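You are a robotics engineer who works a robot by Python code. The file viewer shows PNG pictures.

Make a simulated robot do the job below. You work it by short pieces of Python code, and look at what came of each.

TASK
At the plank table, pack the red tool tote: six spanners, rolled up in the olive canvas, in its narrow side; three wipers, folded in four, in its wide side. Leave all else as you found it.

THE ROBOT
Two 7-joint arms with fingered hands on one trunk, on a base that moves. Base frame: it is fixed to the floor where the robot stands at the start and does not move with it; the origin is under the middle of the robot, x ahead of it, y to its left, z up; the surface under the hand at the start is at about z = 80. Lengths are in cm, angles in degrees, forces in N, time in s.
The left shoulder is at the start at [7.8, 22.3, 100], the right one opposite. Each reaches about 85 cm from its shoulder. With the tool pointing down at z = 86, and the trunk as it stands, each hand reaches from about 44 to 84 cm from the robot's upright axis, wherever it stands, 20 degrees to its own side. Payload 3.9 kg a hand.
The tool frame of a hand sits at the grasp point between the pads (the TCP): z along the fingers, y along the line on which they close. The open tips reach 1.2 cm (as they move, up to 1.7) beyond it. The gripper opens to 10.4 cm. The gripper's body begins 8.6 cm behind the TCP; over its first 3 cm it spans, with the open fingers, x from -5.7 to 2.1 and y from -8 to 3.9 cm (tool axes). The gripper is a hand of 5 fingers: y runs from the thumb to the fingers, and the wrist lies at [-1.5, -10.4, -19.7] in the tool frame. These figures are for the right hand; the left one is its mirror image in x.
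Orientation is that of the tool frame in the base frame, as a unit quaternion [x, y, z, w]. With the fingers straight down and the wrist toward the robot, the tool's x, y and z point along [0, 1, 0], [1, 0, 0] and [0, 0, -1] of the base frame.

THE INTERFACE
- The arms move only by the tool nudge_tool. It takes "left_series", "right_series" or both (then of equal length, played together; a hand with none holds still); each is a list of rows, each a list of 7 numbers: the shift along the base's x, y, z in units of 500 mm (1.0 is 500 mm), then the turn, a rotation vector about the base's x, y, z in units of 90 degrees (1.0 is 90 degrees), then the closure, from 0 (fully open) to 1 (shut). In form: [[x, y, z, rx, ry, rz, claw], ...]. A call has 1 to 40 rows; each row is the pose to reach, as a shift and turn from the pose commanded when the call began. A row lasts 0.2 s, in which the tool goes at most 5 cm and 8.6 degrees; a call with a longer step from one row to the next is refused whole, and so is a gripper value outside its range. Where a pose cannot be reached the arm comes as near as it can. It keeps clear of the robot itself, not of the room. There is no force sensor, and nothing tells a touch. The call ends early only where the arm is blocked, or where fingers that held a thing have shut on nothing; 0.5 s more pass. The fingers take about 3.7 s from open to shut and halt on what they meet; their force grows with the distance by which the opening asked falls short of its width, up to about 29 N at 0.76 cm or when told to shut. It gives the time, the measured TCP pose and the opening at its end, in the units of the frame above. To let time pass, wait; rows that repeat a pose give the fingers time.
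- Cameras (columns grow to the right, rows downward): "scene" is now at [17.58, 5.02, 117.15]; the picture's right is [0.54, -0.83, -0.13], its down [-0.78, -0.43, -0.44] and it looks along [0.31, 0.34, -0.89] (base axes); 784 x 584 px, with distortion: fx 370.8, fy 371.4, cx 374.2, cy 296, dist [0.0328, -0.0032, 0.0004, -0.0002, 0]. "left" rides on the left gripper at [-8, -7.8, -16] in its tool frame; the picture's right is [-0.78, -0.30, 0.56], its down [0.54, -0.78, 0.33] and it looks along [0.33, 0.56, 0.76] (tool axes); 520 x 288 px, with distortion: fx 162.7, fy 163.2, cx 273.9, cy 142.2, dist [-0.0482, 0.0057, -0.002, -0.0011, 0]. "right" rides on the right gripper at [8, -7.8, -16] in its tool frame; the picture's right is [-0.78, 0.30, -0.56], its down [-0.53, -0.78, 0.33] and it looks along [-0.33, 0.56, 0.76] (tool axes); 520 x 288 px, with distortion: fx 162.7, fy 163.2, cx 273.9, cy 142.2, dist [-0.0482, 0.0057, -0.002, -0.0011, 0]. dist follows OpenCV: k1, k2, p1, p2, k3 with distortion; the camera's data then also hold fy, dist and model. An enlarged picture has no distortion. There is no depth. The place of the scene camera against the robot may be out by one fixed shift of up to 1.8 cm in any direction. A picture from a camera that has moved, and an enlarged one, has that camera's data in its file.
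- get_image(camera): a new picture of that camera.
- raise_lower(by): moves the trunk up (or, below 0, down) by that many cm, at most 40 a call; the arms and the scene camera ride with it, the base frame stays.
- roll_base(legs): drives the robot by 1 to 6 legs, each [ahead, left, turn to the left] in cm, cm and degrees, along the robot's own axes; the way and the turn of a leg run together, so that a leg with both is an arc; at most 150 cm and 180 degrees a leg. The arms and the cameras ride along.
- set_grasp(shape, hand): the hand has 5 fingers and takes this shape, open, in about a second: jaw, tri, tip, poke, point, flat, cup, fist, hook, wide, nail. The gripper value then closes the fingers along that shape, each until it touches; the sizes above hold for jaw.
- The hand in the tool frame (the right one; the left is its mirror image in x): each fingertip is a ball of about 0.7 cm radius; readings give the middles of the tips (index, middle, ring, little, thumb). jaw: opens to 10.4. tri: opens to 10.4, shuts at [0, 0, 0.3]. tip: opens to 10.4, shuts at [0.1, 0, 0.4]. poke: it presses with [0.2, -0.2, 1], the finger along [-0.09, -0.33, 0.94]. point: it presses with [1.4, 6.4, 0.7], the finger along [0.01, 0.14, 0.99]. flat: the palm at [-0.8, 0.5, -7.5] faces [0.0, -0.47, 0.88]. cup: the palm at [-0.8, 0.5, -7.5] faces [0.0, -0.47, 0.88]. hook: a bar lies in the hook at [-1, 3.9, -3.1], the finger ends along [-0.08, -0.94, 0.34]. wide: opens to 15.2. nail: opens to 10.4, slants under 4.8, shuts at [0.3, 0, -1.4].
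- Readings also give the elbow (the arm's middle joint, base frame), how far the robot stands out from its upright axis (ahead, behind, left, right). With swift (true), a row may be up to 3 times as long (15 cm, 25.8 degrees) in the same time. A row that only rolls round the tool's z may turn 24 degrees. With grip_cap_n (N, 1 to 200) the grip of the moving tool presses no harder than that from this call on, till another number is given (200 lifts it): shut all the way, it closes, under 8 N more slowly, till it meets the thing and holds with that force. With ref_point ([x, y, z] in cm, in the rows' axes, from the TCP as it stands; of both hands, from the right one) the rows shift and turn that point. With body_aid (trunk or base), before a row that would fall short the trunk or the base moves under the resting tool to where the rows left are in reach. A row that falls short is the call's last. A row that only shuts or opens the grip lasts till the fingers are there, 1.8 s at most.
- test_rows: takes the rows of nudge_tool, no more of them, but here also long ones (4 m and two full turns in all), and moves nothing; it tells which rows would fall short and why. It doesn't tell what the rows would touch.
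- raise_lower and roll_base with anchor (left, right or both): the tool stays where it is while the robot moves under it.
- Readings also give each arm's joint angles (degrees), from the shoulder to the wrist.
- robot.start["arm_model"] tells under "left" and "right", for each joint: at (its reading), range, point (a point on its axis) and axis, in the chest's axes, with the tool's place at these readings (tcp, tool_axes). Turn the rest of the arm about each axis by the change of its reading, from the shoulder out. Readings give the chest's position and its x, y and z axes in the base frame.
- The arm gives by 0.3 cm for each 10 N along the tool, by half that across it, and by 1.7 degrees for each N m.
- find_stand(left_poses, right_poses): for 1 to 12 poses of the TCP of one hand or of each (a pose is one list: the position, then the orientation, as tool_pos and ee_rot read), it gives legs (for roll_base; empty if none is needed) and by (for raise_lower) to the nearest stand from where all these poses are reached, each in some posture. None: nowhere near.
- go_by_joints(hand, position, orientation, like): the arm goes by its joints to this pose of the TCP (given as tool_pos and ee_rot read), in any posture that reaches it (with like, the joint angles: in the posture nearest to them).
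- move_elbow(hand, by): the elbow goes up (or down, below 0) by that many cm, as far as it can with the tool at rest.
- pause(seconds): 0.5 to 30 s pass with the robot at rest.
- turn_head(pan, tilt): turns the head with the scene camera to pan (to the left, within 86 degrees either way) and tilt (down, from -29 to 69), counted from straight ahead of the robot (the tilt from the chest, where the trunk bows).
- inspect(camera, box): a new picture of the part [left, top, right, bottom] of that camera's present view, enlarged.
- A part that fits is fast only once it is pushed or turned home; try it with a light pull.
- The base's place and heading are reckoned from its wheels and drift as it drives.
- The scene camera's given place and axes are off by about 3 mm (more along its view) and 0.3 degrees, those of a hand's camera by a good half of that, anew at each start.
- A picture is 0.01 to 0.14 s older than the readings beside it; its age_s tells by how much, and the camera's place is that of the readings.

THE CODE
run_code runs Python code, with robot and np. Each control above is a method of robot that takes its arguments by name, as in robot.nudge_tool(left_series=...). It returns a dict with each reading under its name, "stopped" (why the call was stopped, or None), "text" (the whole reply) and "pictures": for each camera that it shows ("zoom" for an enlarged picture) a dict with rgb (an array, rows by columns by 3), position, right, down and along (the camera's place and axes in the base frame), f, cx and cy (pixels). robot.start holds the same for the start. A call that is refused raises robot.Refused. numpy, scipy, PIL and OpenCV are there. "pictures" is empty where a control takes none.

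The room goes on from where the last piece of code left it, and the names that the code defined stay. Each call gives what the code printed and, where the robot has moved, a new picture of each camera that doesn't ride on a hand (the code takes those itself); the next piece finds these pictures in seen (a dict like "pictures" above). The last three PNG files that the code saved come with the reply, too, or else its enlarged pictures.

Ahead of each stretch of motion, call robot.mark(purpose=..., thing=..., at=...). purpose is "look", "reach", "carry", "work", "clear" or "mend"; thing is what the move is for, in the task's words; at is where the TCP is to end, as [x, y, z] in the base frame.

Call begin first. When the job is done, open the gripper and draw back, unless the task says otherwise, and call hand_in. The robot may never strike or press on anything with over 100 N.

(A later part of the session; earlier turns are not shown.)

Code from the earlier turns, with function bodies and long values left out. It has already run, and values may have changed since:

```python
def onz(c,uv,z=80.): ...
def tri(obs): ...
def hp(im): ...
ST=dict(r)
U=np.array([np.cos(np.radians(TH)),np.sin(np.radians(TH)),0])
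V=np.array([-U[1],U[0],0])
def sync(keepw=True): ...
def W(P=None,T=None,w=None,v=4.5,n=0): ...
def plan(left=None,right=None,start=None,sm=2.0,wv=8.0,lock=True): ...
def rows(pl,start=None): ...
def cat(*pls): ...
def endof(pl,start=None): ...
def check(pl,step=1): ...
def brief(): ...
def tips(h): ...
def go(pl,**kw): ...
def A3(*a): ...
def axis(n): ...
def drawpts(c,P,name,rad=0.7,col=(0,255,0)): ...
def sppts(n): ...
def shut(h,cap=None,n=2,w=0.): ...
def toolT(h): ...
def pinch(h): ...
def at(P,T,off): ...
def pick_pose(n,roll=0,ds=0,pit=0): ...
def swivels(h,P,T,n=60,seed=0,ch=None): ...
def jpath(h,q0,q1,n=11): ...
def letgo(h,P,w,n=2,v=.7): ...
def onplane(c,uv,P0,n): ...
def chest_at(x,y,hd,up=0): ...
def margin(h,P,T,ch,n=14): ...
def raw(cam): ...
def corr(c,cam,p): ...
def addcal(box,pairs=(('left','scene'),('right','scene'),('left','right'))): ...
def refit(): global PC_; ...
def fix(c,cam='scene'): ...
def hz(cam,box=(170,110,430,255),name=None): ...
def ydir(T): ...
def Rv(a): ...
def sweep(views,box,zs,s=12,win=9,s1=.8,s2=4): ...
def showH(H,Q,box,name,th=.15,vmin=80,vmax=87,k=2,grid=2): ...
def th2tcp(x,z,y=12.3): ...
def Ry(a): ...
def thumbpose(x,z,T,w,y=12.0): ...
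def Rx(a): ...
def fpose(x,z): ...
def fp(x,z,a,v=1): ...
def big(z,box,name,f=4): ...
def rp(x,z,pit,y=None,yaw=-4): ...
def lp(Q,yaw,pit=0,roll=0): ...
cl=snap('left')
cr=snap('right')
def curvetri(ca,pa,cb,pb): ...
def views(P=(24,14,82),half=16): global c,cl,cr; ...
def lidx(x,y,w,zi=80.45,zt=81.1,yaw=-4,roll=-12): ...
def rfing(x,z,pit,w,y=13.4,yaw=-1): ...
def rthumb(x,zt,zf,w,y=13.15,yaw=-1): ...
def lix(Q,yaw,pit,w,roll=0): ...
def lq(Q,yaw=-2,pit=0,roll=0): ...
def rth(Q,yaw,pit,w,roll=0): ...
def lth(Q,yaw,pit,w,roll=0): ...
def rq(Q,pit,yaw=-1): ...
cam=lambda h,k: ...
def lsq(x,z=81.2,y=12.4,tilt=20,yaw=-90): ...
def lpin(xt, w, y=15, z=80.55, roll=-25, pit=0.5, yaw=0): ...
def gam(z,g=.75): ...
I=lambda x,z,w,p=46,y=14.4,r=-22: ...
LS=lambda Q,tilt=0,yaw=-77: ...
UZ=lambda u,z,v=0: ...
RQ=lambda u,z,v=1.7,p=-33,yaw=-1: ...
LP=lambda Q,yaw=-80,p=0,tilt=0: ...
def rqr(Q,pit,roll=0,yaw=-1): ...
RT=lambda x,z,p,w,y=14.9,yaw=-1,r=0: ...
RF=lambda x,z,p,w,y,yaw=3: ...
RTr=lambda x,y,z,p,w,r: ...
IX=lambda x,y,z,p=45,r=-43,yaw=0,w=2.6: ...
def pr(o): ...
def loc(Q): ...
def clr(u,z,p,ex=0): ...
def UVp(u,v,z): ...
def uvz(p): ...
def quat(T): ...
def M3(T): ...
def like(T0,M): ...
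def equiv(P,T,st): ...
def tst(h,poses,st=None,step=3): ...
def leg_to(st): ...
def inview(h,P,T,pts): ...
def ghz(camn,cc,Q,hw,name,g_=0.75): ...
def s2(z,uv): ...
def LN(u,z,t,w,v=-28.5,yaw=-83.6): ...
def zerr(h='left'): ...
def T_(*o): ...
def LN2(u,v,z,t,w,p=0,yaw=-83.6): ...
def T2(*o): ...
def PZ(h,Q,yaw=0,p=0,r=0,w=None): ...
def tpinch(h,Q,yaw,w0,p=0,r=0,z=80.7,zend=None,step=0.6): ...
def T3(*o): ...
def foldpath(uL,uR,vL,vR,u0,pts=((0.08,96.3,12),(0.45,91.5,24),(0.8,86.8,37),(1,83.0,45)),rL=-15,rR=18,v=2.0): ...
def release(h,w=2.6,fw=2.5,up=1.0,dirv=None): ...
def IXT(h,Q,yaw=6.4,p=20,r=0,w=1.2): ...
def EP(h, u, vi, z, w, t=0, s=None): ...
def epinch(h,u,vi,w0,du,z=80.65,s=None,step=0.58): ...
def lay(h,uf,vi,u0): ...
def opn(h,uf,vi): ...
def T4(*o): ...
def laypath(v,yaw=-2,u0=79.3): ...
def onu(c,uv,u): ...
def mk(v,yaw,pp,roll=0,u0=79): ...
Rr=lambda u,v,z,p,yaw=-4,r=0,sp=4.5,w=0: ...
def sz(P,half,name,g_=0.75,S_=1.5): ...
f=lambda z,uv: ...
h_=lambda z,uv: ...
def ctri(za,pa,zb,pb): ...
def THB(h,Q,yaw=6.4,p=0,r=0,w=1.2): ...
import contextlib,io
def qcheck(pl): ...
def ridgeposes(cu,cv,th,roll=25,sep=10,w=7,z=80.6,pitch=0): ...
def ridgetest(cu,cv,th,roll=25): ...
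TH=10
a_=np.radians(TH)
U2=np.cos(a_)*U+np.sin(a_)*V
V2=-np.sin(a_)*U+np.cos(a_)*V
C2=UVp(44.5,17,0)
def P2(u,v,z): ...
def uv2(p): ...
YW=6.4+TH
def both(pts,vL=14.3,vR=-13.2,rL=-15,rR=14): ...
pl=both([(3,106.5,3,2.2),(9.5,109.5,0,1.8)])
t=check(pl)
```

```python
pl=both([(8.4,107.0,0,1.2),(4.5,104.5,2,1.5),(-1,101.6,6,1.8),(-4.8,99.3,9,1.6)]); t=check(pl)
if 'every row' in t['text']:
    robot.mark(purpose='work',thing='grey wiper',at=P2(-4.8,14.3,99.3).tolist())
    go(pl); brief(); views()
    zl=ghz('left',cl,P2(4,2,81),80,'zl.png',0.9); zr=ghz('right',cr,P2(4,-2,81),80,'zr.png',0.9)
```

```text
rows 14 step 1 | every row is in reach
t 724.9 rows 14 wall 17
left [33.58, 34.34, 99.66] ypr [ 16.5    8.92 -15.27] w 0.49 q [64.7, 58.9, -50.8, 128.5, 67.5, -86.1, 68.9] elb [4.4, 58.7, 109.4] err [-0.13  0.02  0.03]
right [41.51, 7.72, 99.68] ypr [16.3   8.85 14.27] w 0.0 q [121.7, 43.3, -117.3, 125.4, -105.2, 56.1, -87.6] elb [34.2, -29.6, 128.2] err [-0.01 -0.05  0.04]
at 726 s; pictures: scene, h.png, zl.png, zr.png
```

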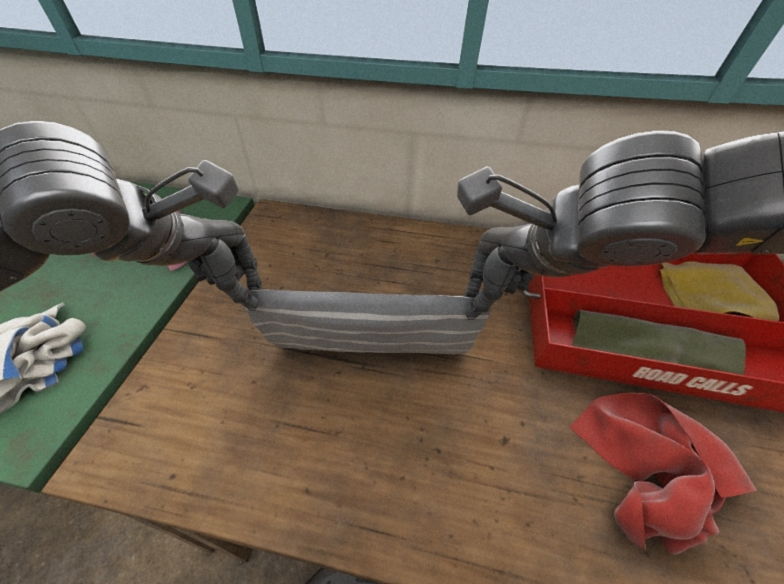

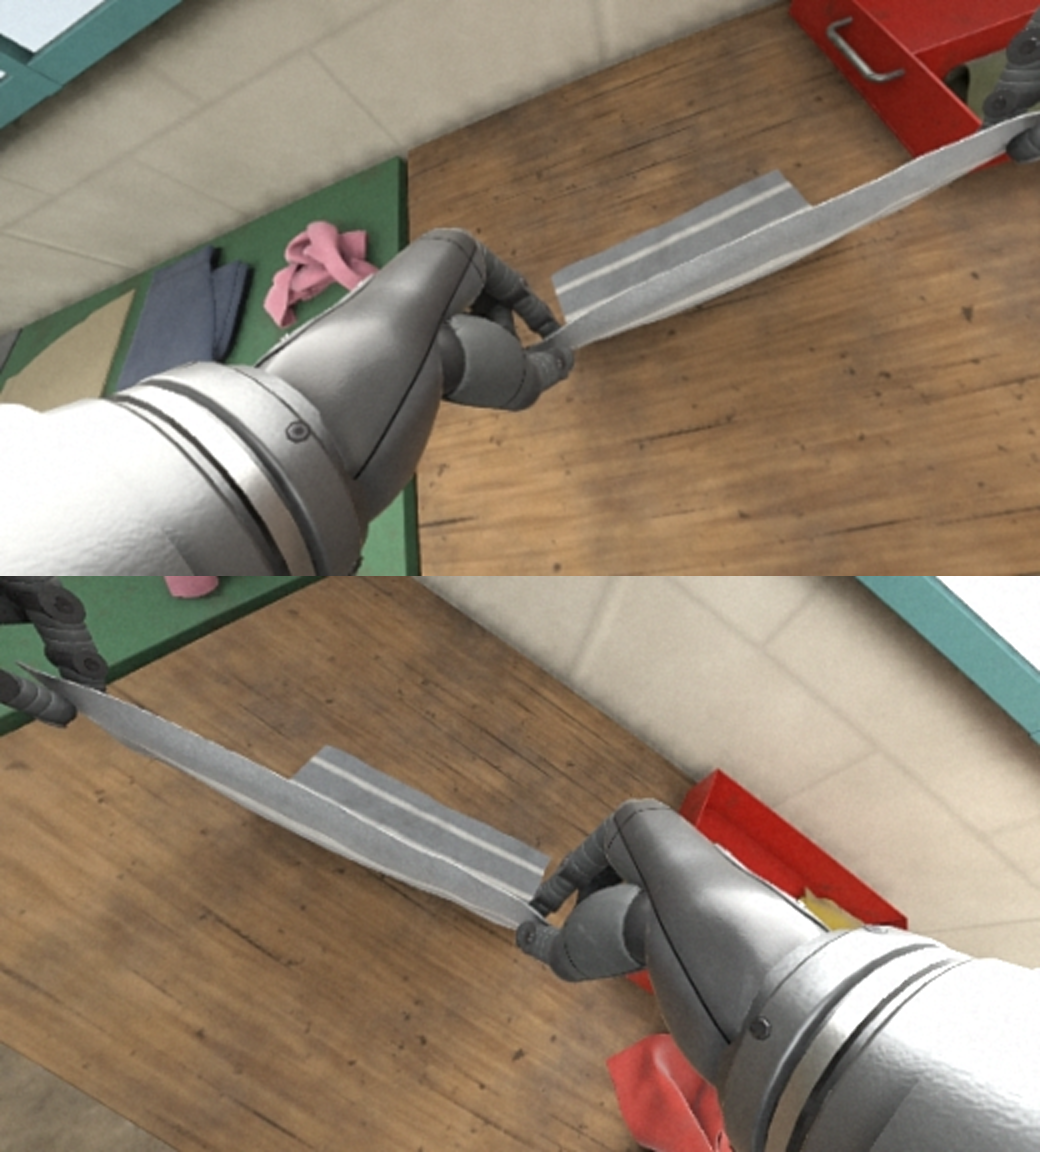

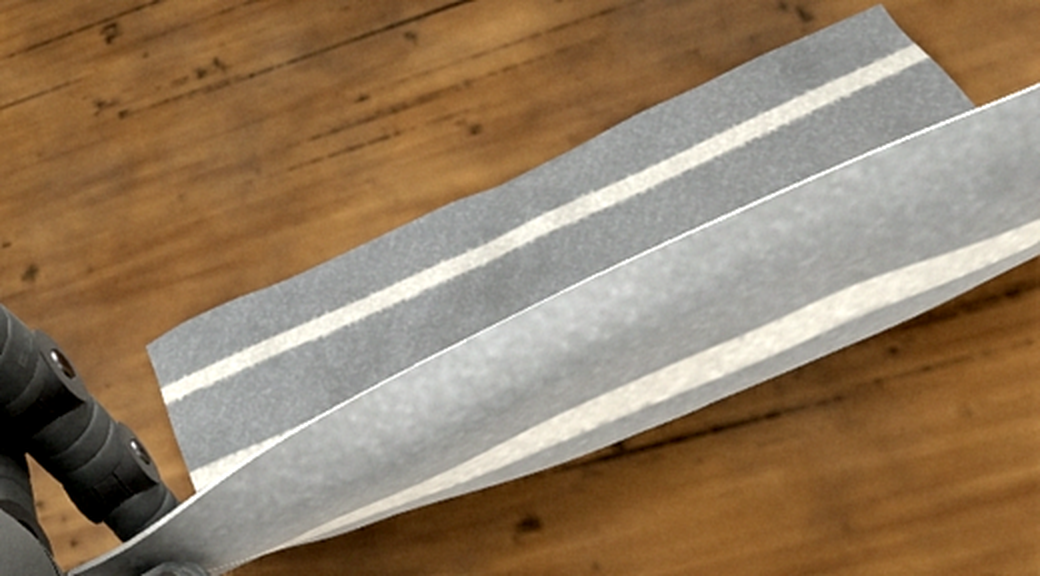

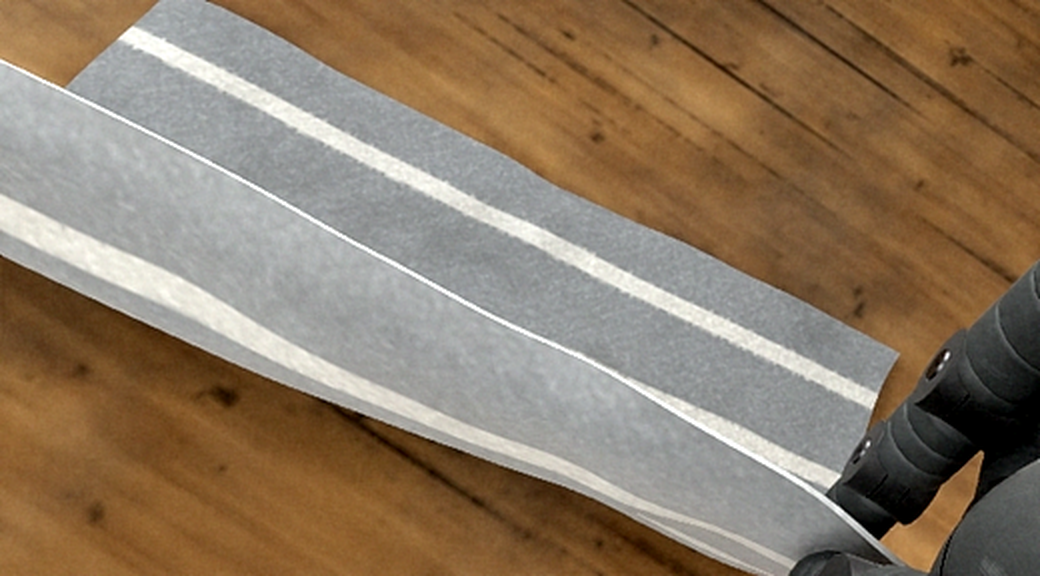

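```python
g3=onz(zl,(147/2,346/2),80); g2=onz(zr,(900/2,354/2),80)
print(uv2(g3),uv2(onz(cr,(163,85),80)),uv2(g2),uv2(onz(zl,(881/2,4/2),80)))
print(uv2(onz(zl,(195/2,490/2),80)),uv2(onz(zr,(845/2,475/2),80)))
print(uv2(tips('left')[[0,4]].mean(0)),uv2(tips('right')[[0,4]].mean(0)))
print('G4',uv2(tri([(cr,(8.5,43.5)),(cl,(263,174))])[0]))
```

```text
[ 9.03 15.39 80.  ] [ 8.99 15.41 80.  ] [  8.78 -15.72  80.  ] [  8.64 -15.64  80.  ]
[ 2.42 15.83 80.  ] [  2.94 -15.5   80.  ]
[-4.83 14.25 99.37] [ -4.96 -13.09  99.38]
G4 [ -4.65  15.9  100.7 ]
at 726 s; pictures: none, as the robot has not moved
```

```python
def fold2(uL,uR,vL,vR,u0,v0L,v0R,pts=((0.08,96.0,13),(0.45,91.3,25),(0.8,86.6,37),(1,82.8,45)),rL=-15,rR=14,v=2.0):
    L=[W(*PZ('left',P2(u0+(uL-u0)*f_,v0L+(vL-v0L)*f_,z),YW,p,rL,0),v=v) for f_,z,p in pts]
    R=[W(*PZ('right',P2(u0+(uR-u0)*f_,v0R+(vR-v0R)*f_,z),YW,p,rR,0),v=v) for f_,z,p in pts]
    return plan(left=L,right=R,wv=5)
pl=fold2(5.9,5.1,13.85,-13.65,-4.8,14.3,-13.2); t=check(pl)
if 'every row' in t['text']:
    robot.mark(purpose='work',thing='grey wiper',at=P2(5.9,13.85,82.8).tolist())
    go(pl); brief(); views()
    zs=sz(P2(2,0,81),22,'zs.png')
```

```text
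rows 13 step 1 | every row is in reach
t 728.9 rows 13 wall 17
left [44.18, 36.96, 83.07] ypr [ 16.6   44.94 -14.81] w 0.48 q [65.7, 28.6, -61.3, 60.8, 76.1, -91.6, 37.4] elb [17.6, 48.7, 104.3] err [-0.1  -0.    0.03]
right [51.31, 10.23, 83.07] ypr [16.69 44.73 14.52] w 0.0 q [89.3, 20.0, -111.3, 59.2, -66.5, 68.2, -139.1] elb [39.8, -16.0, 114.3] err [-0.02  0.04  0.03]
at 729 s; pictures: scene, h.png, zs.png
```

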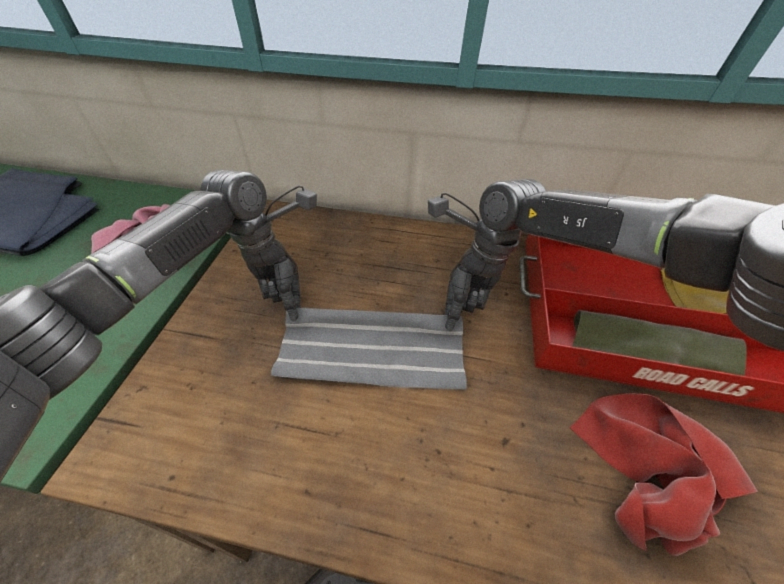

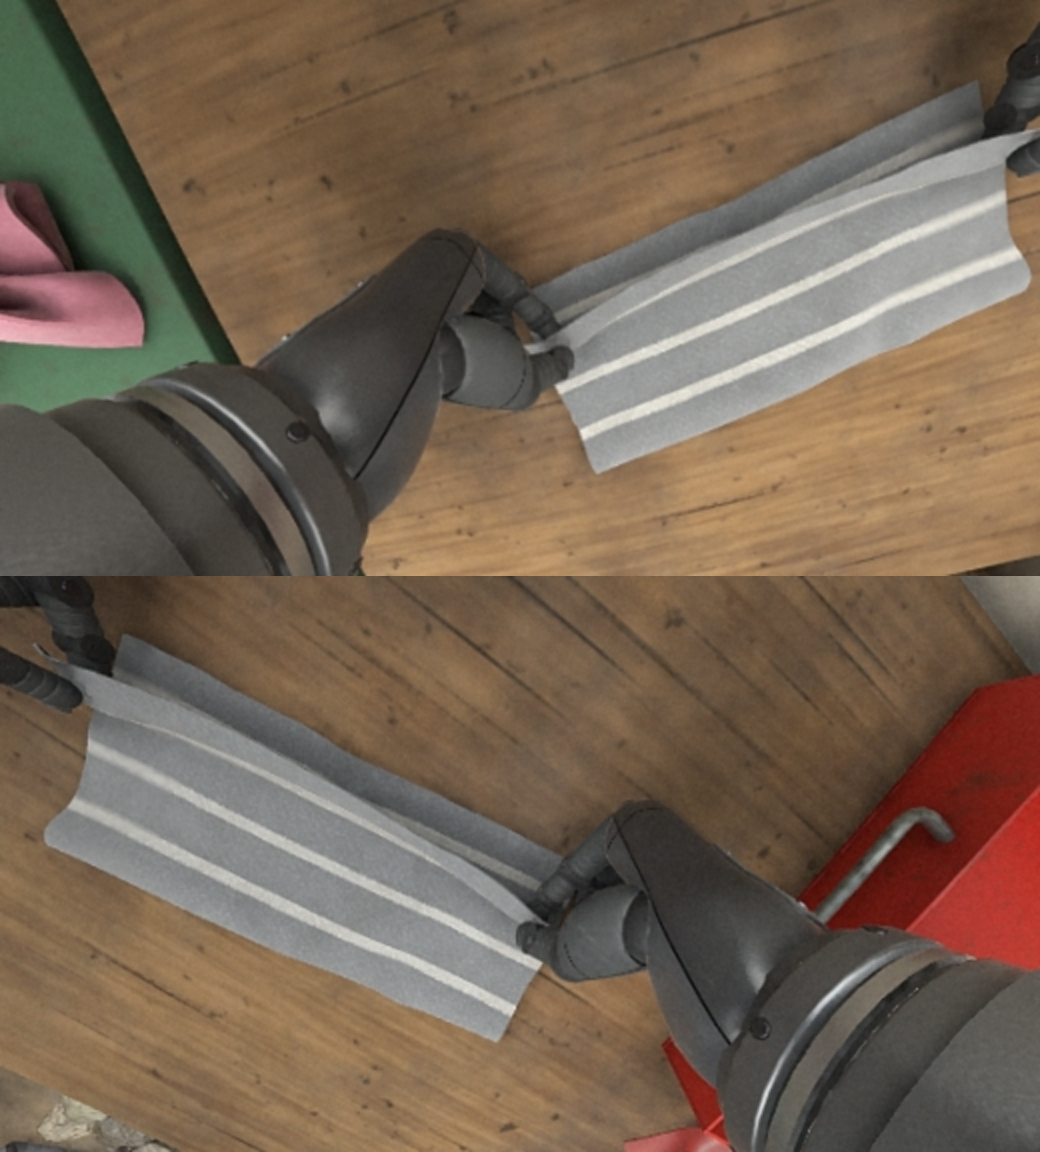

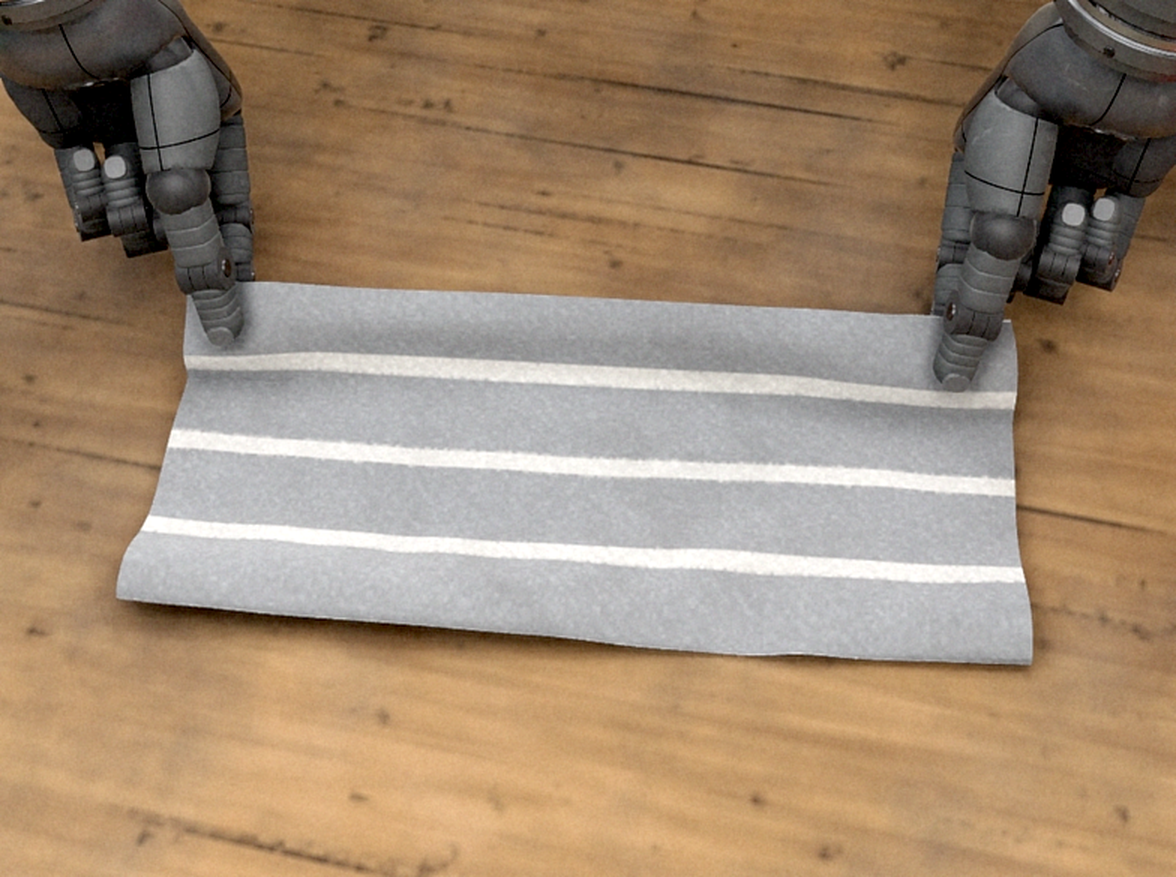

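```python
for n_,uv in dict(s2L=(172,437),s2M=(590,465),s2R=(1013,487),s3L=(148,523),s3R=(1023,576)).items(): print(n_,uv2(onz(zs,(uv[0]/1.5,uv[1]/1.5),80.4)))
for n_,uv in dict(fL=(117,598),fR=(1032,663)).items(): print(n_,uv2(onz(zs,(uv[0]/1.5,uv[1]/1.5),80.7)))
print('bottom corners',uv2(onz(cr,(61.5,29.5),80)),uv2(onz(cl,(488,41),80)))
print('bottom stripes',uv2(onz(zl,(163/2,396/2),80)),uv2(onz(zl,(193/2,482/2),80)),uv2(onz(zr,(877/2,398/2),80)),uv2(onz(zr,(840/2,480/2),80)))
print('s2L tri',uv2(tri([f(zs,(172,437)),(cr,(45,84))])[0]),'s2R',uv2(tri([f(zs,(1013,487)),(cl,(502,97))])[0]))
```

```text
s2L [ 1.88 15.89 80.4 ]
s2M [ 1.35  0.02 80.4 ]
s2R [  1.1  -15.62  80.4 ]
s3L [-1.9  15.97 80.4 ]
s3R [ -2.62 -15.58  80.4 ]
fL [-5.16 16.27 80.7 ]
fR [ -6.16 -15.44  80.7 ]
bottom corners [ 8.95 15.81 80.  ] [  8.53 -15.58  80.  ]
bottom stripes [ 6.65 15.57 80.  ] [ 2.75 15.78 80.  ] [  6.51 -15.52  80.  ] [  2.67 -15.39  80.  ]
s2L tri [ 1.94 15.93 80.34] s2R [  1.22 -15.68  80.27]
at 729 s; pictures: none, as the robot has not moved
```

```python
def handpts(h,k):
    s=1 if h=='right' else -1; P,T,w=k; w=w or 0
    pts=[((0,w/2+.7,0),.8),((0,-w/2-.7,0),.8),((0.3*s,w/2*.6+3,-3),1),((0,-w/2*.6-3,-2.5),1.1),((0.8*s,4,-7),1.4),((-4.4*s,3,-7),1.4),((-4*s,2,-5),1),((0.8*s,-4,-7),1.6),((-1.5*s,-1,-10),3.6),((-1.5*s,-6,-15),3.6),((-1.5*s,-10.4,-19.7),5),((8*s,-7.8,-16),3.0),((4*s,-9,-19),1.5)]
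    return np.array([P+T@np.array(p,float) for p,r in pts]),np.array([r for p,r in pts])
def gap(pl):
    out=[]
    for a,b in zip(pl['left'],pl['right']):
        A,ra=handpts('left',a);B,rb=handpts('right',b)
        out.append(round(float((np.linalg.norm(A[:,None]-B[None],axis=2)-ra[:,None]-rb[None]).min()),1))
    return out
rl=plan(left=release('left',dirv=U2),right=release('right',dirv=U2),sm=1.5)
YR=YW-90
L=[W(*PZ('left',P2(10,8,90),YW-40,20,-22,5),v=3),W(*PZ('left',P2(7.2,0.15,86.5),YR,0,-27,7),v=3)]
R=[W(*PZ('right',P2(0,-10,90),YW-40,20,22,5),v=3),W(*PZ('right',P2(-4,0.15,86.5),YR,0,27,7),v=3)]
pl=cat(rl,plan(left=L,right=R,start=endof(rl),wv=7.5)); t=check(pl); print(gap(pl))
```

```text
rows 28 step 1 | every row is in reach
[14.2, 14.2, 14.2, 14.2, 14.2, 14.2, 14.2, 14.2, 14.2, 14.2, 14.2, 14.0, 13.6, 13.1, 12.7, 12.4, 12.2, 12.1, 11.8, 10.8, 9.4, 8.1, 7.0, 6.1, 5.6, 5.5, 5.7, 5.8]
at 729 s; pictures: scene
```

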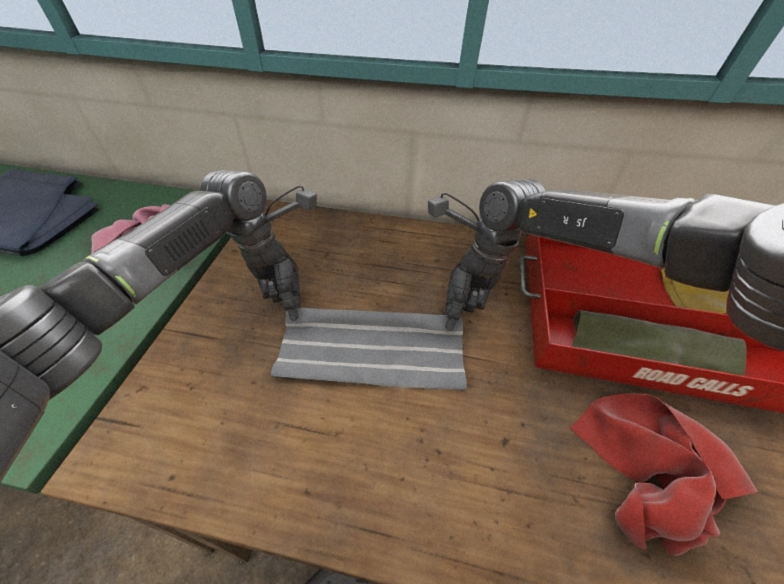

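```python
robot.mark(purpose='clear',thing='grey wiper',at=rl['left'][-1][0].tolist())
go(rl); brief(); views()
zs=sz(P2(2,0,81),22,'zs.png')
```

```text
t 731.7 rows 11 wall 14
left [47.49, 37.89, 88.64] ypr [ 16.58  44.89 -14.64] w 2.53 q [74.4, 24.2, -62.1, 50.8, 78.0, -95.9, 33.8] elb [20.7, 47.1, 108.0] err [-0.05 -0.03 -0.  ]
right [54.61, 11.17, 88.66] ypr [16.67 45.16 14.5 ] w 2.48 q [93.3, 15.2, -110.2, 47.8, -61.8, 76.7, -144.6] elb [39.9, -13.1, 116.4] err [0.02 0.02 0.02]
at 732 s; pictures: scene, h.png, zs.png
```

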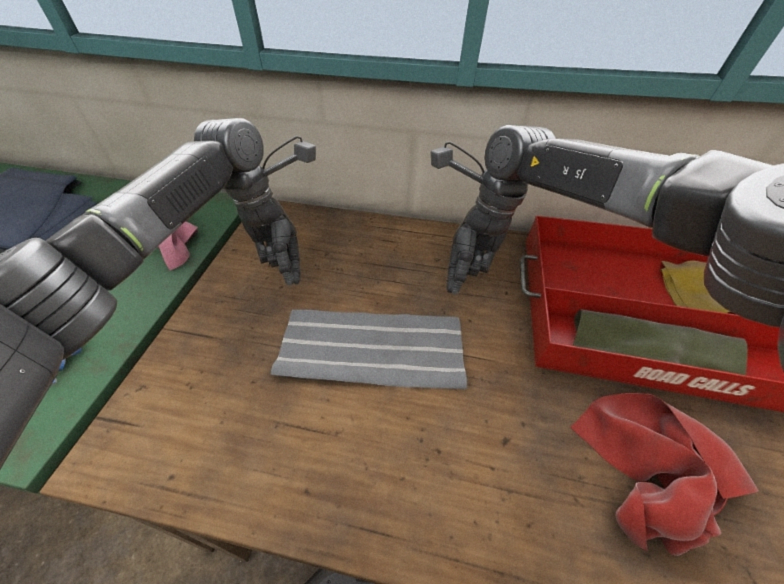

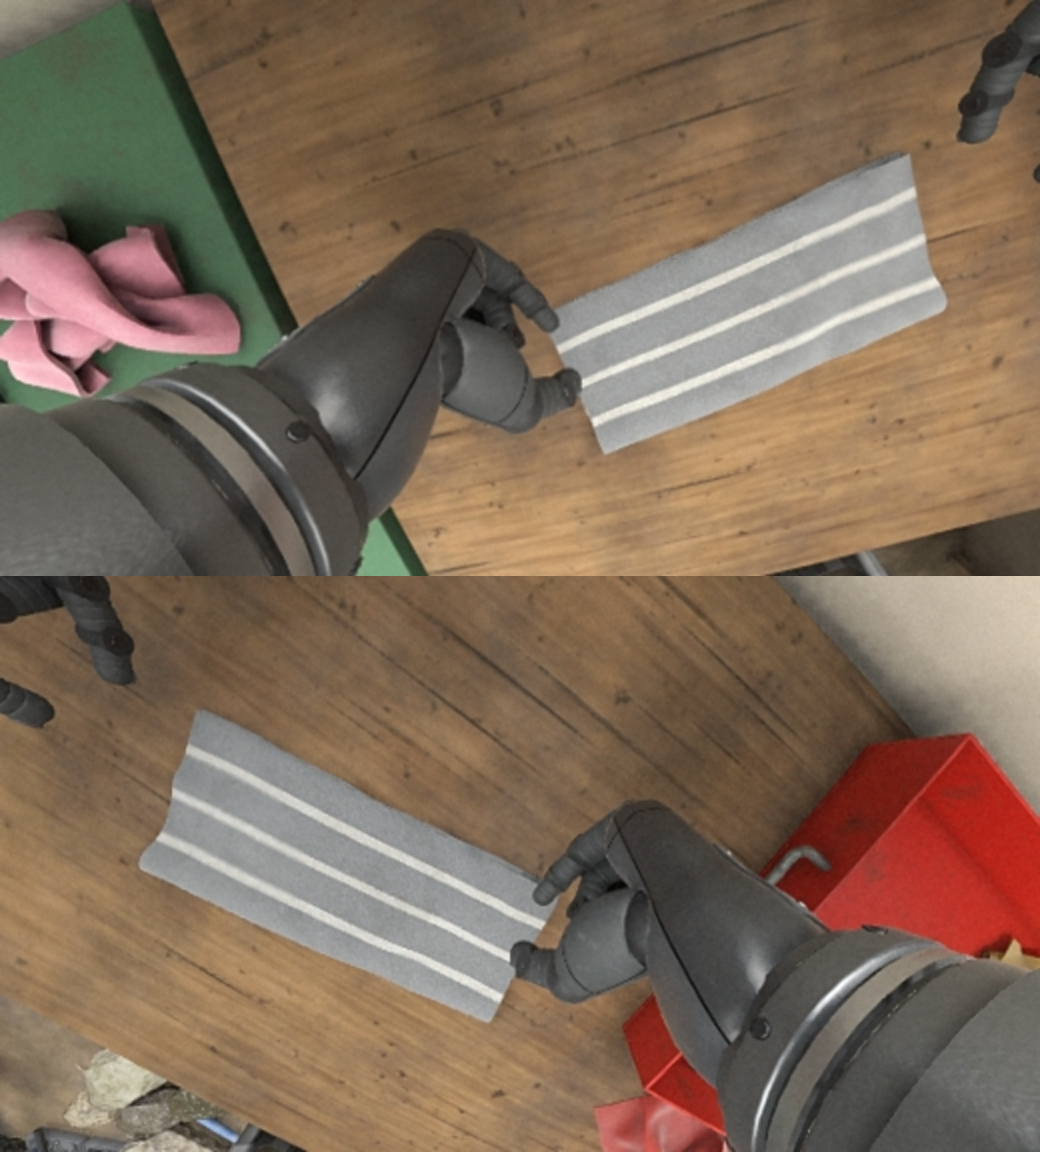

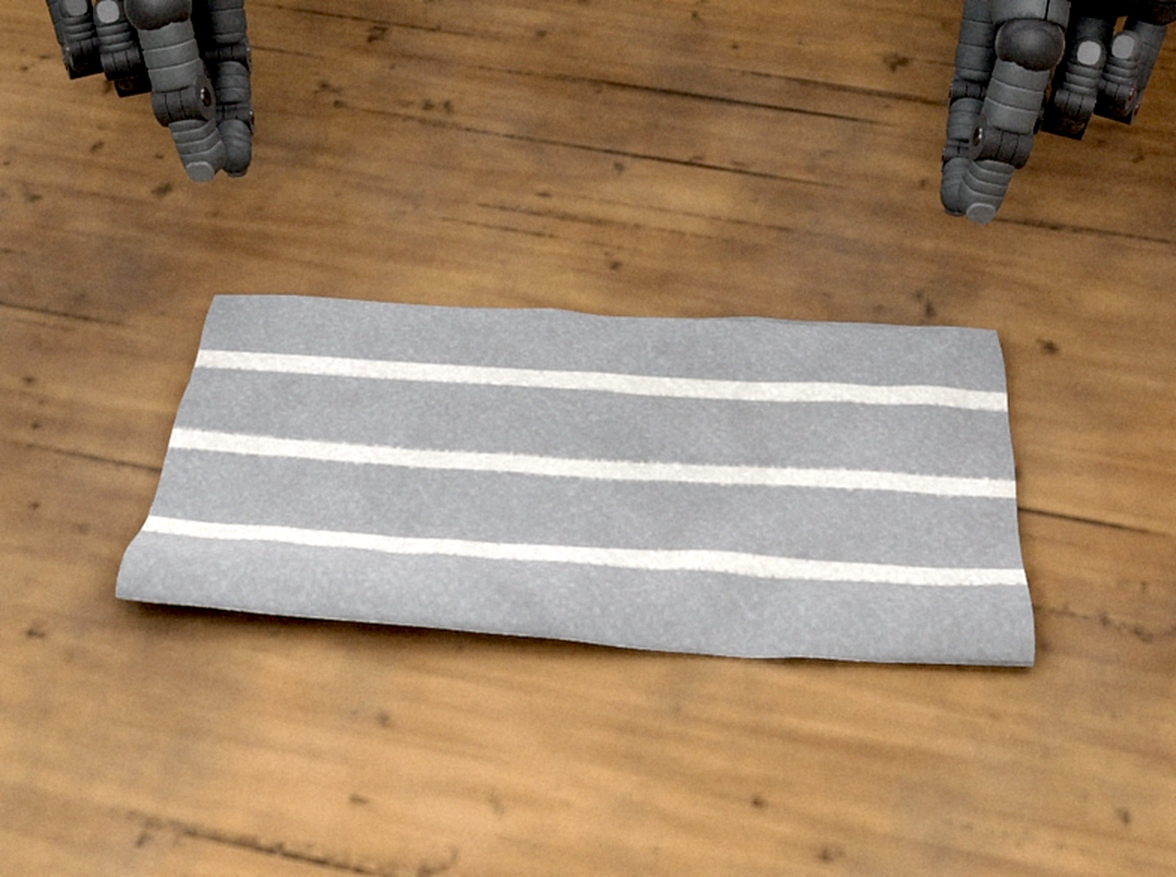

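```python
cs=[uv2(onz(zs,(a/1.5,b/1.5),z_)) for a,b,z_ in ((215,295,80.3),(997,331,80.3),(117,598,80.7),(1033,665,80.7))]; print(cs)
far=(cs[0]+cs[1])/2; near=(cs[2]+cs[3])/2; print(far,near)
e=(far-near)[:2]/np.linalg.norm((far-near)[:2])
qL=far[:2]-2.4*e; qR=near[:2]+2.6*e; print(qL,qR)
YR=YW-90+np.degrees(np.arctan2(e[1],e[0])); print(YR)
L=[W(*PZ('left',P2(10,8,90),YW-40,20,-22,5),v=3),W(*PZ('left',P2(qL[0]+0.5,qL[1],85),YR,0,-27,7),v=3)]
R=[W(*PZ('right',P2(0,-10,90),YW-40,20,22,5),v=3),W(*PZ('right',P2(qR[0]-0.5,qR[1],85),YR,0,27,7),v=3)]
pl=plan(left=L,right=R,wv=7.5); t=check(pl); print(gap(pl))
if 'every row' in t['text']:
    robot.mark(purpose='reach',thing='grey wiper',at=P2(qL[0],qL[1],81).tolist())
    go(pl); brief(); views()
```

```text
[array([ 9.  , 15.64, 80.3 ]), array([  8.57, -15.75,  80.3 ]), array([-5.07, 16.25, 80.7 ]), array([ -6.14, -15.44,  80.7 ])]
[ 8.79 -0.05 80.3 ] [-5.61  0.41 80.7 ]
[6.39 0.02] [-3.01  0.32]
-75.43093027242998
rows 17 step 1 | every row is in reach
[14.0, 13.6, 13.1, 12.7, 12.4, 12.2, 12.0, 11.7, 10.6, 9.1, 7.7, 6.5, 5.6, 5.0, 4.7, 4.9, 5.0]
t 737.2 rows 17 wall 8
left [49.1, 23.9, 85.3] ypr [-75.54  -0.21 -26.84] w 7.1 q [83.4, -0.9, -123.3, 15.5, 162.2, -89.1, -74.3] elb [27.0, 34.3, 110.4] err [ 0.02  0.04 -0.01]
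right [38.67, 21.23, 85.32] ypr [-75.26  -0.1   26.91] w 7.12 q [85.5, -11.9, -109.5, 83.7, -112.4, 112.8, 16.6] elb [35.1, 1.5, 112.2] err [-0.05  0.1   0.01]
at 737 s; pictures: scene, h.png
```

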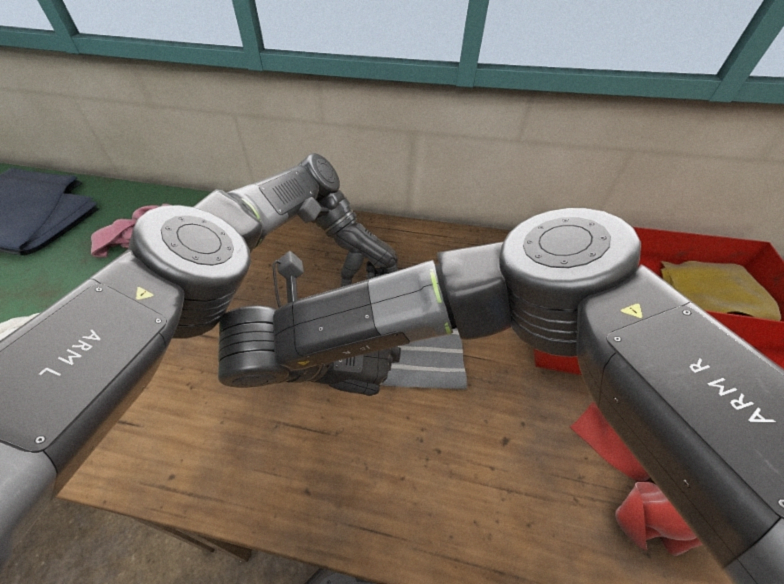

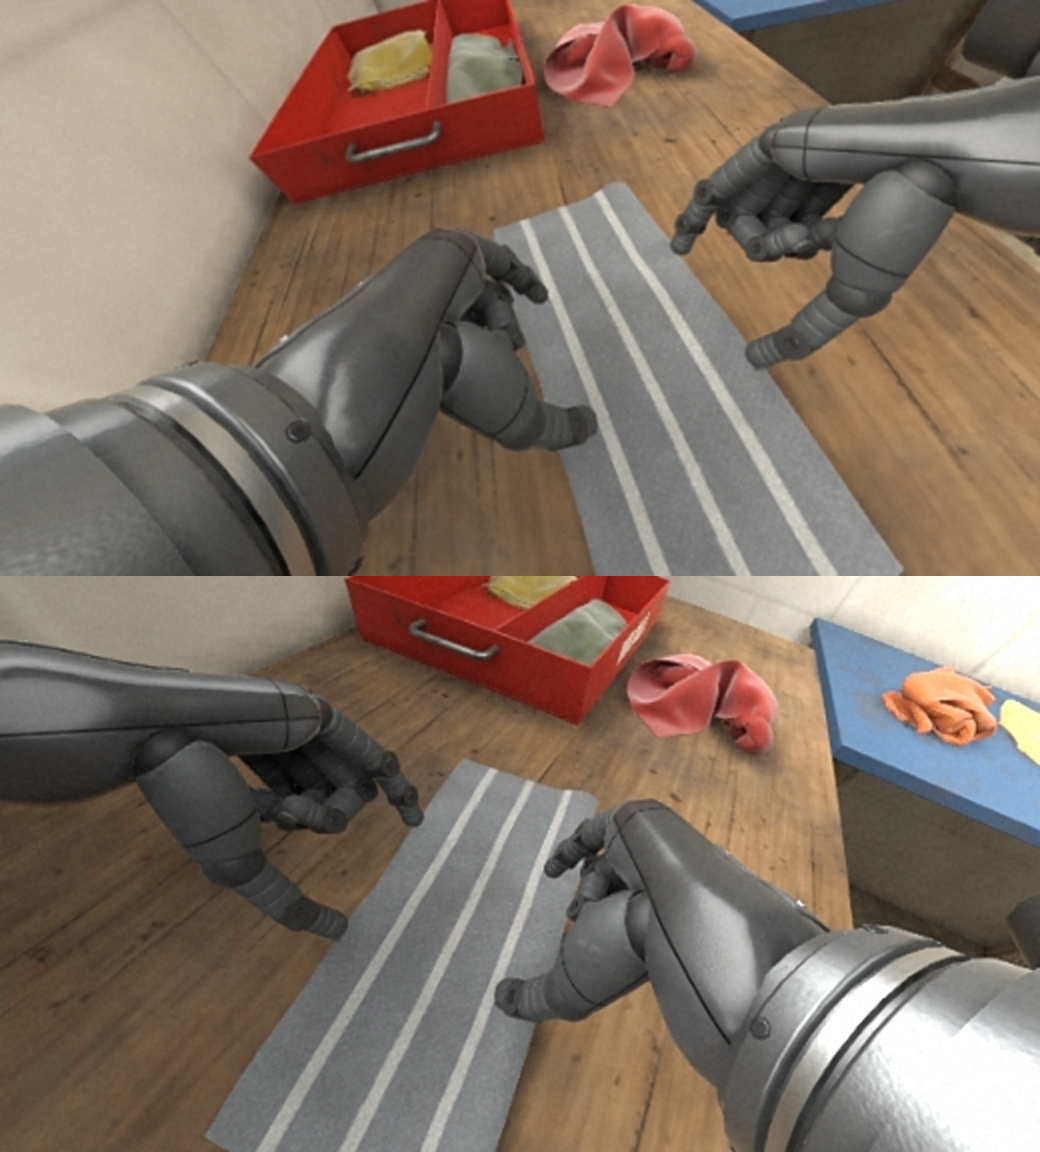

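```python
print([uv2(p).tolist() for p in tips('left')[[0,4]]],[uv2(p).tolist() for p in tips('right')[[0,4]]])
print(ST['left_fingertips'][0],ST['left_fingertips'][4],ST['right_fingertips'][0],ST['right_fingertips'][4])
def ridge_down(rL,rR,z=80.6):
    L=[W(*PZ('left',P2(qL[0],qL[1],z+1.2),YR,0,rL,7),v=1.4),W(*PZ('left',P2(qL[0],qL[1],z),YR,0,rL,7),v=0.5)]
    R=[W(*PZ('right',P2(qR[0],qR[1],z+1.2),YR,0,rR,7),v=1.4),W(*PZ('right',P2(qR[0],qR[1],z),YR,0,rR,7),v=0.5)]
    return plan(left=L,right=R,sm=1)
for rL,rR in ((-27,27),(-22,30),(-20,32)):
    pl=ridge_down(rL,rR); print(rL,rR,qcheck(pl),gap(pl)[-1])
```

```text
[[6.72, -4.1, 84.95], [7.12, 4.35, 85.05]] [[-3.59, -3.63, 85.0], [-3.37, 4.76, 85.04]]
[-0.03, 4.16, 0.42] [0.02, -4.3, 0.25] [0.04, 4.06, 0.39] [0.05, -4.33, 0.33]
-27 27 row 1: the arm would meet the other arm short by 0.4 cm and 0.0 degrees 4.0
-22 30 OK 3.4
-20 32 OK 3.4
at 737 s; pictures: scene
```

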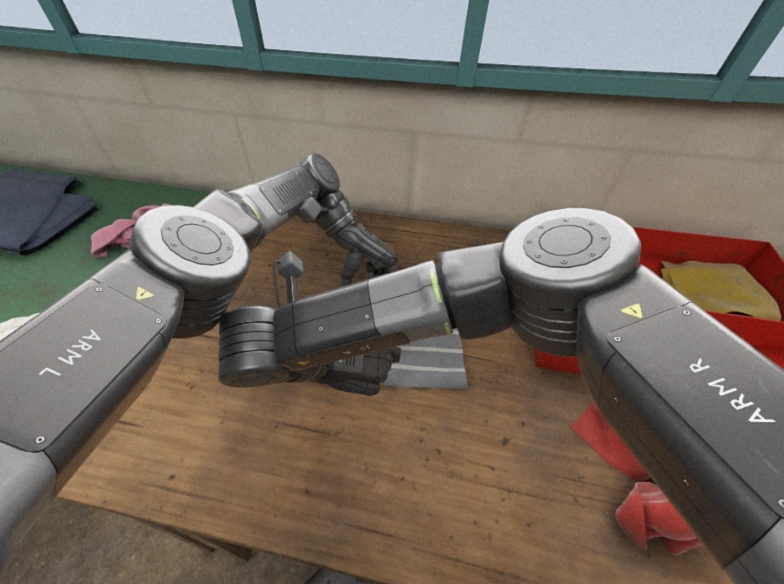

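```python
rL,rR=-22,30
def rp(z,w,n=0,v=4.5): return (W(*PZ('left',P2(qL[0],qL[1],z),YR,-0.6,rL,w),n=n,v=v),W(*PZ('right',P2(qR[0],qR[1],z),YR,-0.3,rR,w),n=n,v=v))
seq=[rp(81.8,7,v=1.4),rp(80.6,7,v=0.5)]+[rp(80.6+0.1*k/8,7-4.5*k/8,n=1) for k in range(1,9)]
pl=plan(left=[a for a,b in seq],right=[b for a,b in seq],sm=1); t=check(pl)
if 'every row' in t['text']:
    go(pl,grip_cap_n=20); brief(); views()
    print(ST['left_fingertips'][0],ST['left_fingertips'][4],ST['right_fingertips'][0],ST['right_fingertips'][4])
```

```text
rows 14 step 1 | every row is in reach
STOPPED stopped in row 9 (right hand): the held thing left the tool; the commanded pose is now the measured one t: 741.6
left_tool_pos: [48.52, 23.63, 81.31]
left_ee_rot: [0.974, 0.123, -0.189, 0.028]
left_grip_width: 5.42
left_shape: tip
left_fingertips: [[0.0, 3.22, 0.42], [0.91, -0.34, -4.7], [2.52, -0.69, -5.54], [3.71, -0.78, -6.12], [0.01, -3.77, 0.32]]
left_joint angles: [79.5, 6.9, -104.2, 30.2, 140.8, -78.1, -71.9]
left_elbow: [25.6, 38.3, 108.8]
right_tool_pos: [39.17, 21.39, 81.27]
right_ee_rot: [0.957, 0.123, 0.26, -0.03]
right_grip_width: 6.72
right_shape: tip
right_fingertips: [[-0.14, 3.91, 0.42], [-0.81, -0.39, -4.88], [-2.52, -0.82, -5.53], [-3.65, -0.83, -6.17], [-0.05, -4.4, 0.35]]
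right_joint angles: [75.1, -11.5, -107.6, 79.4, -126.6, 115.3, 14.8]
right_elbow: [34.0, 1.0, 106.6]
left joints allow a turn about the tool's z of: [0.0, -170.0]
right joints allow a turn about the tool's z of: [190.0, -110.0]
trunk travel left (down, up): [-28.3, 10.9]
robot x, y, heading: [-0.89, 6.0, 15.4]
stands out: [66.0, 38.0, 32.0, 29.0]
chest position: [-2.38, 5.58, 116.78]
chest axes: [[0.9639, 0.2623, -0.046], [-0.2626, 0.9649, -0.0007], [0.0442, 0.0128, 0.9989]]
head pan, tilt: [4.0, 46.0]
stopped in row 9 (right hand): the held thing left the tool; the commanded pose is now the measured one
Traceback (most recent call last):
  File "code383", line 6, in <module>
    go(pl,grip_cap_n=20); brief(); views()
    ~~^^^^^^^^^^^^^^^^^^
  File "code13", line 65, in go
    print('STOPPED',r['stopped'],r['text']);sync();raise RuntimeError('stopped')
                                                   ^^^^^^^^^^^^^^^^^^^^^^^^^^^^^
RuntimeError: stopped
at 742 s; pictures: scene
```

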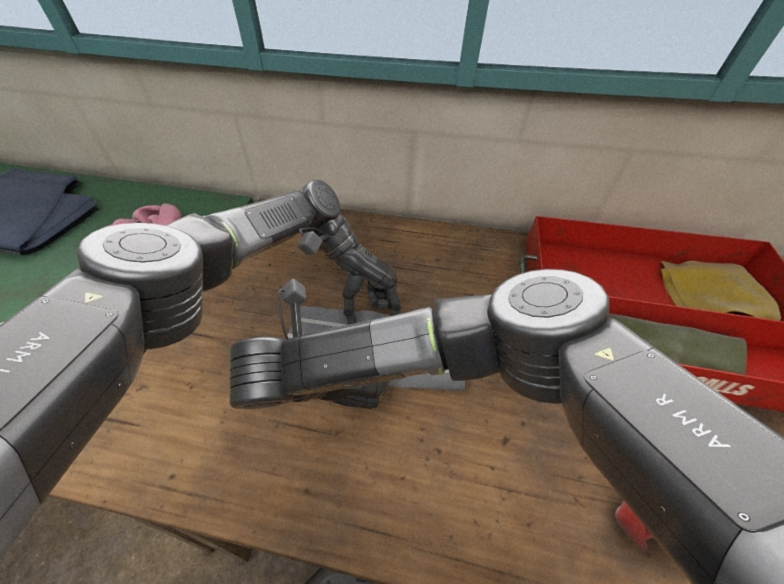

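```python
views(); brief()
print([uv2(p).tolist() for p in tips('left')[[0,4]]],[uv2(p).tolist() for p in tips('right')[[0,4]]])
zl=ghz('left',cl,P2(0,0,81),90,'zl.png',0.8); zr=ghz('right',cr,P2(3,0,81),90,'zr.png',0.8)
```

```text
left [48.52, 23.63, 81.31] ypr [-75.52  -0.46 -22.02] w 5.42 q [79.5, 6.9, -104.2, 30.2, 140.8, -78.1, -71.9] elb [25.6, 38.3, 108.8] err [0. 0. 0.]
right [39.17, 21.39, 81.27] ypr [-75.45  -0.37  30.35] w 6.72 q [75.1, -11.5, -107.6, 79.4, -126.6, 115.3, 14.8] elb [34.0, 1.0, 106.6] err [0. 0. 0.]
[[6.18, -3.26, 80.95], [6.46, 3.72, 80.98]] [[-3.2, -3.47, 80.86], [-2.88, 4.84, 80.91]]
at 743 s; pictures: h.png, zl.png, zr.png
```

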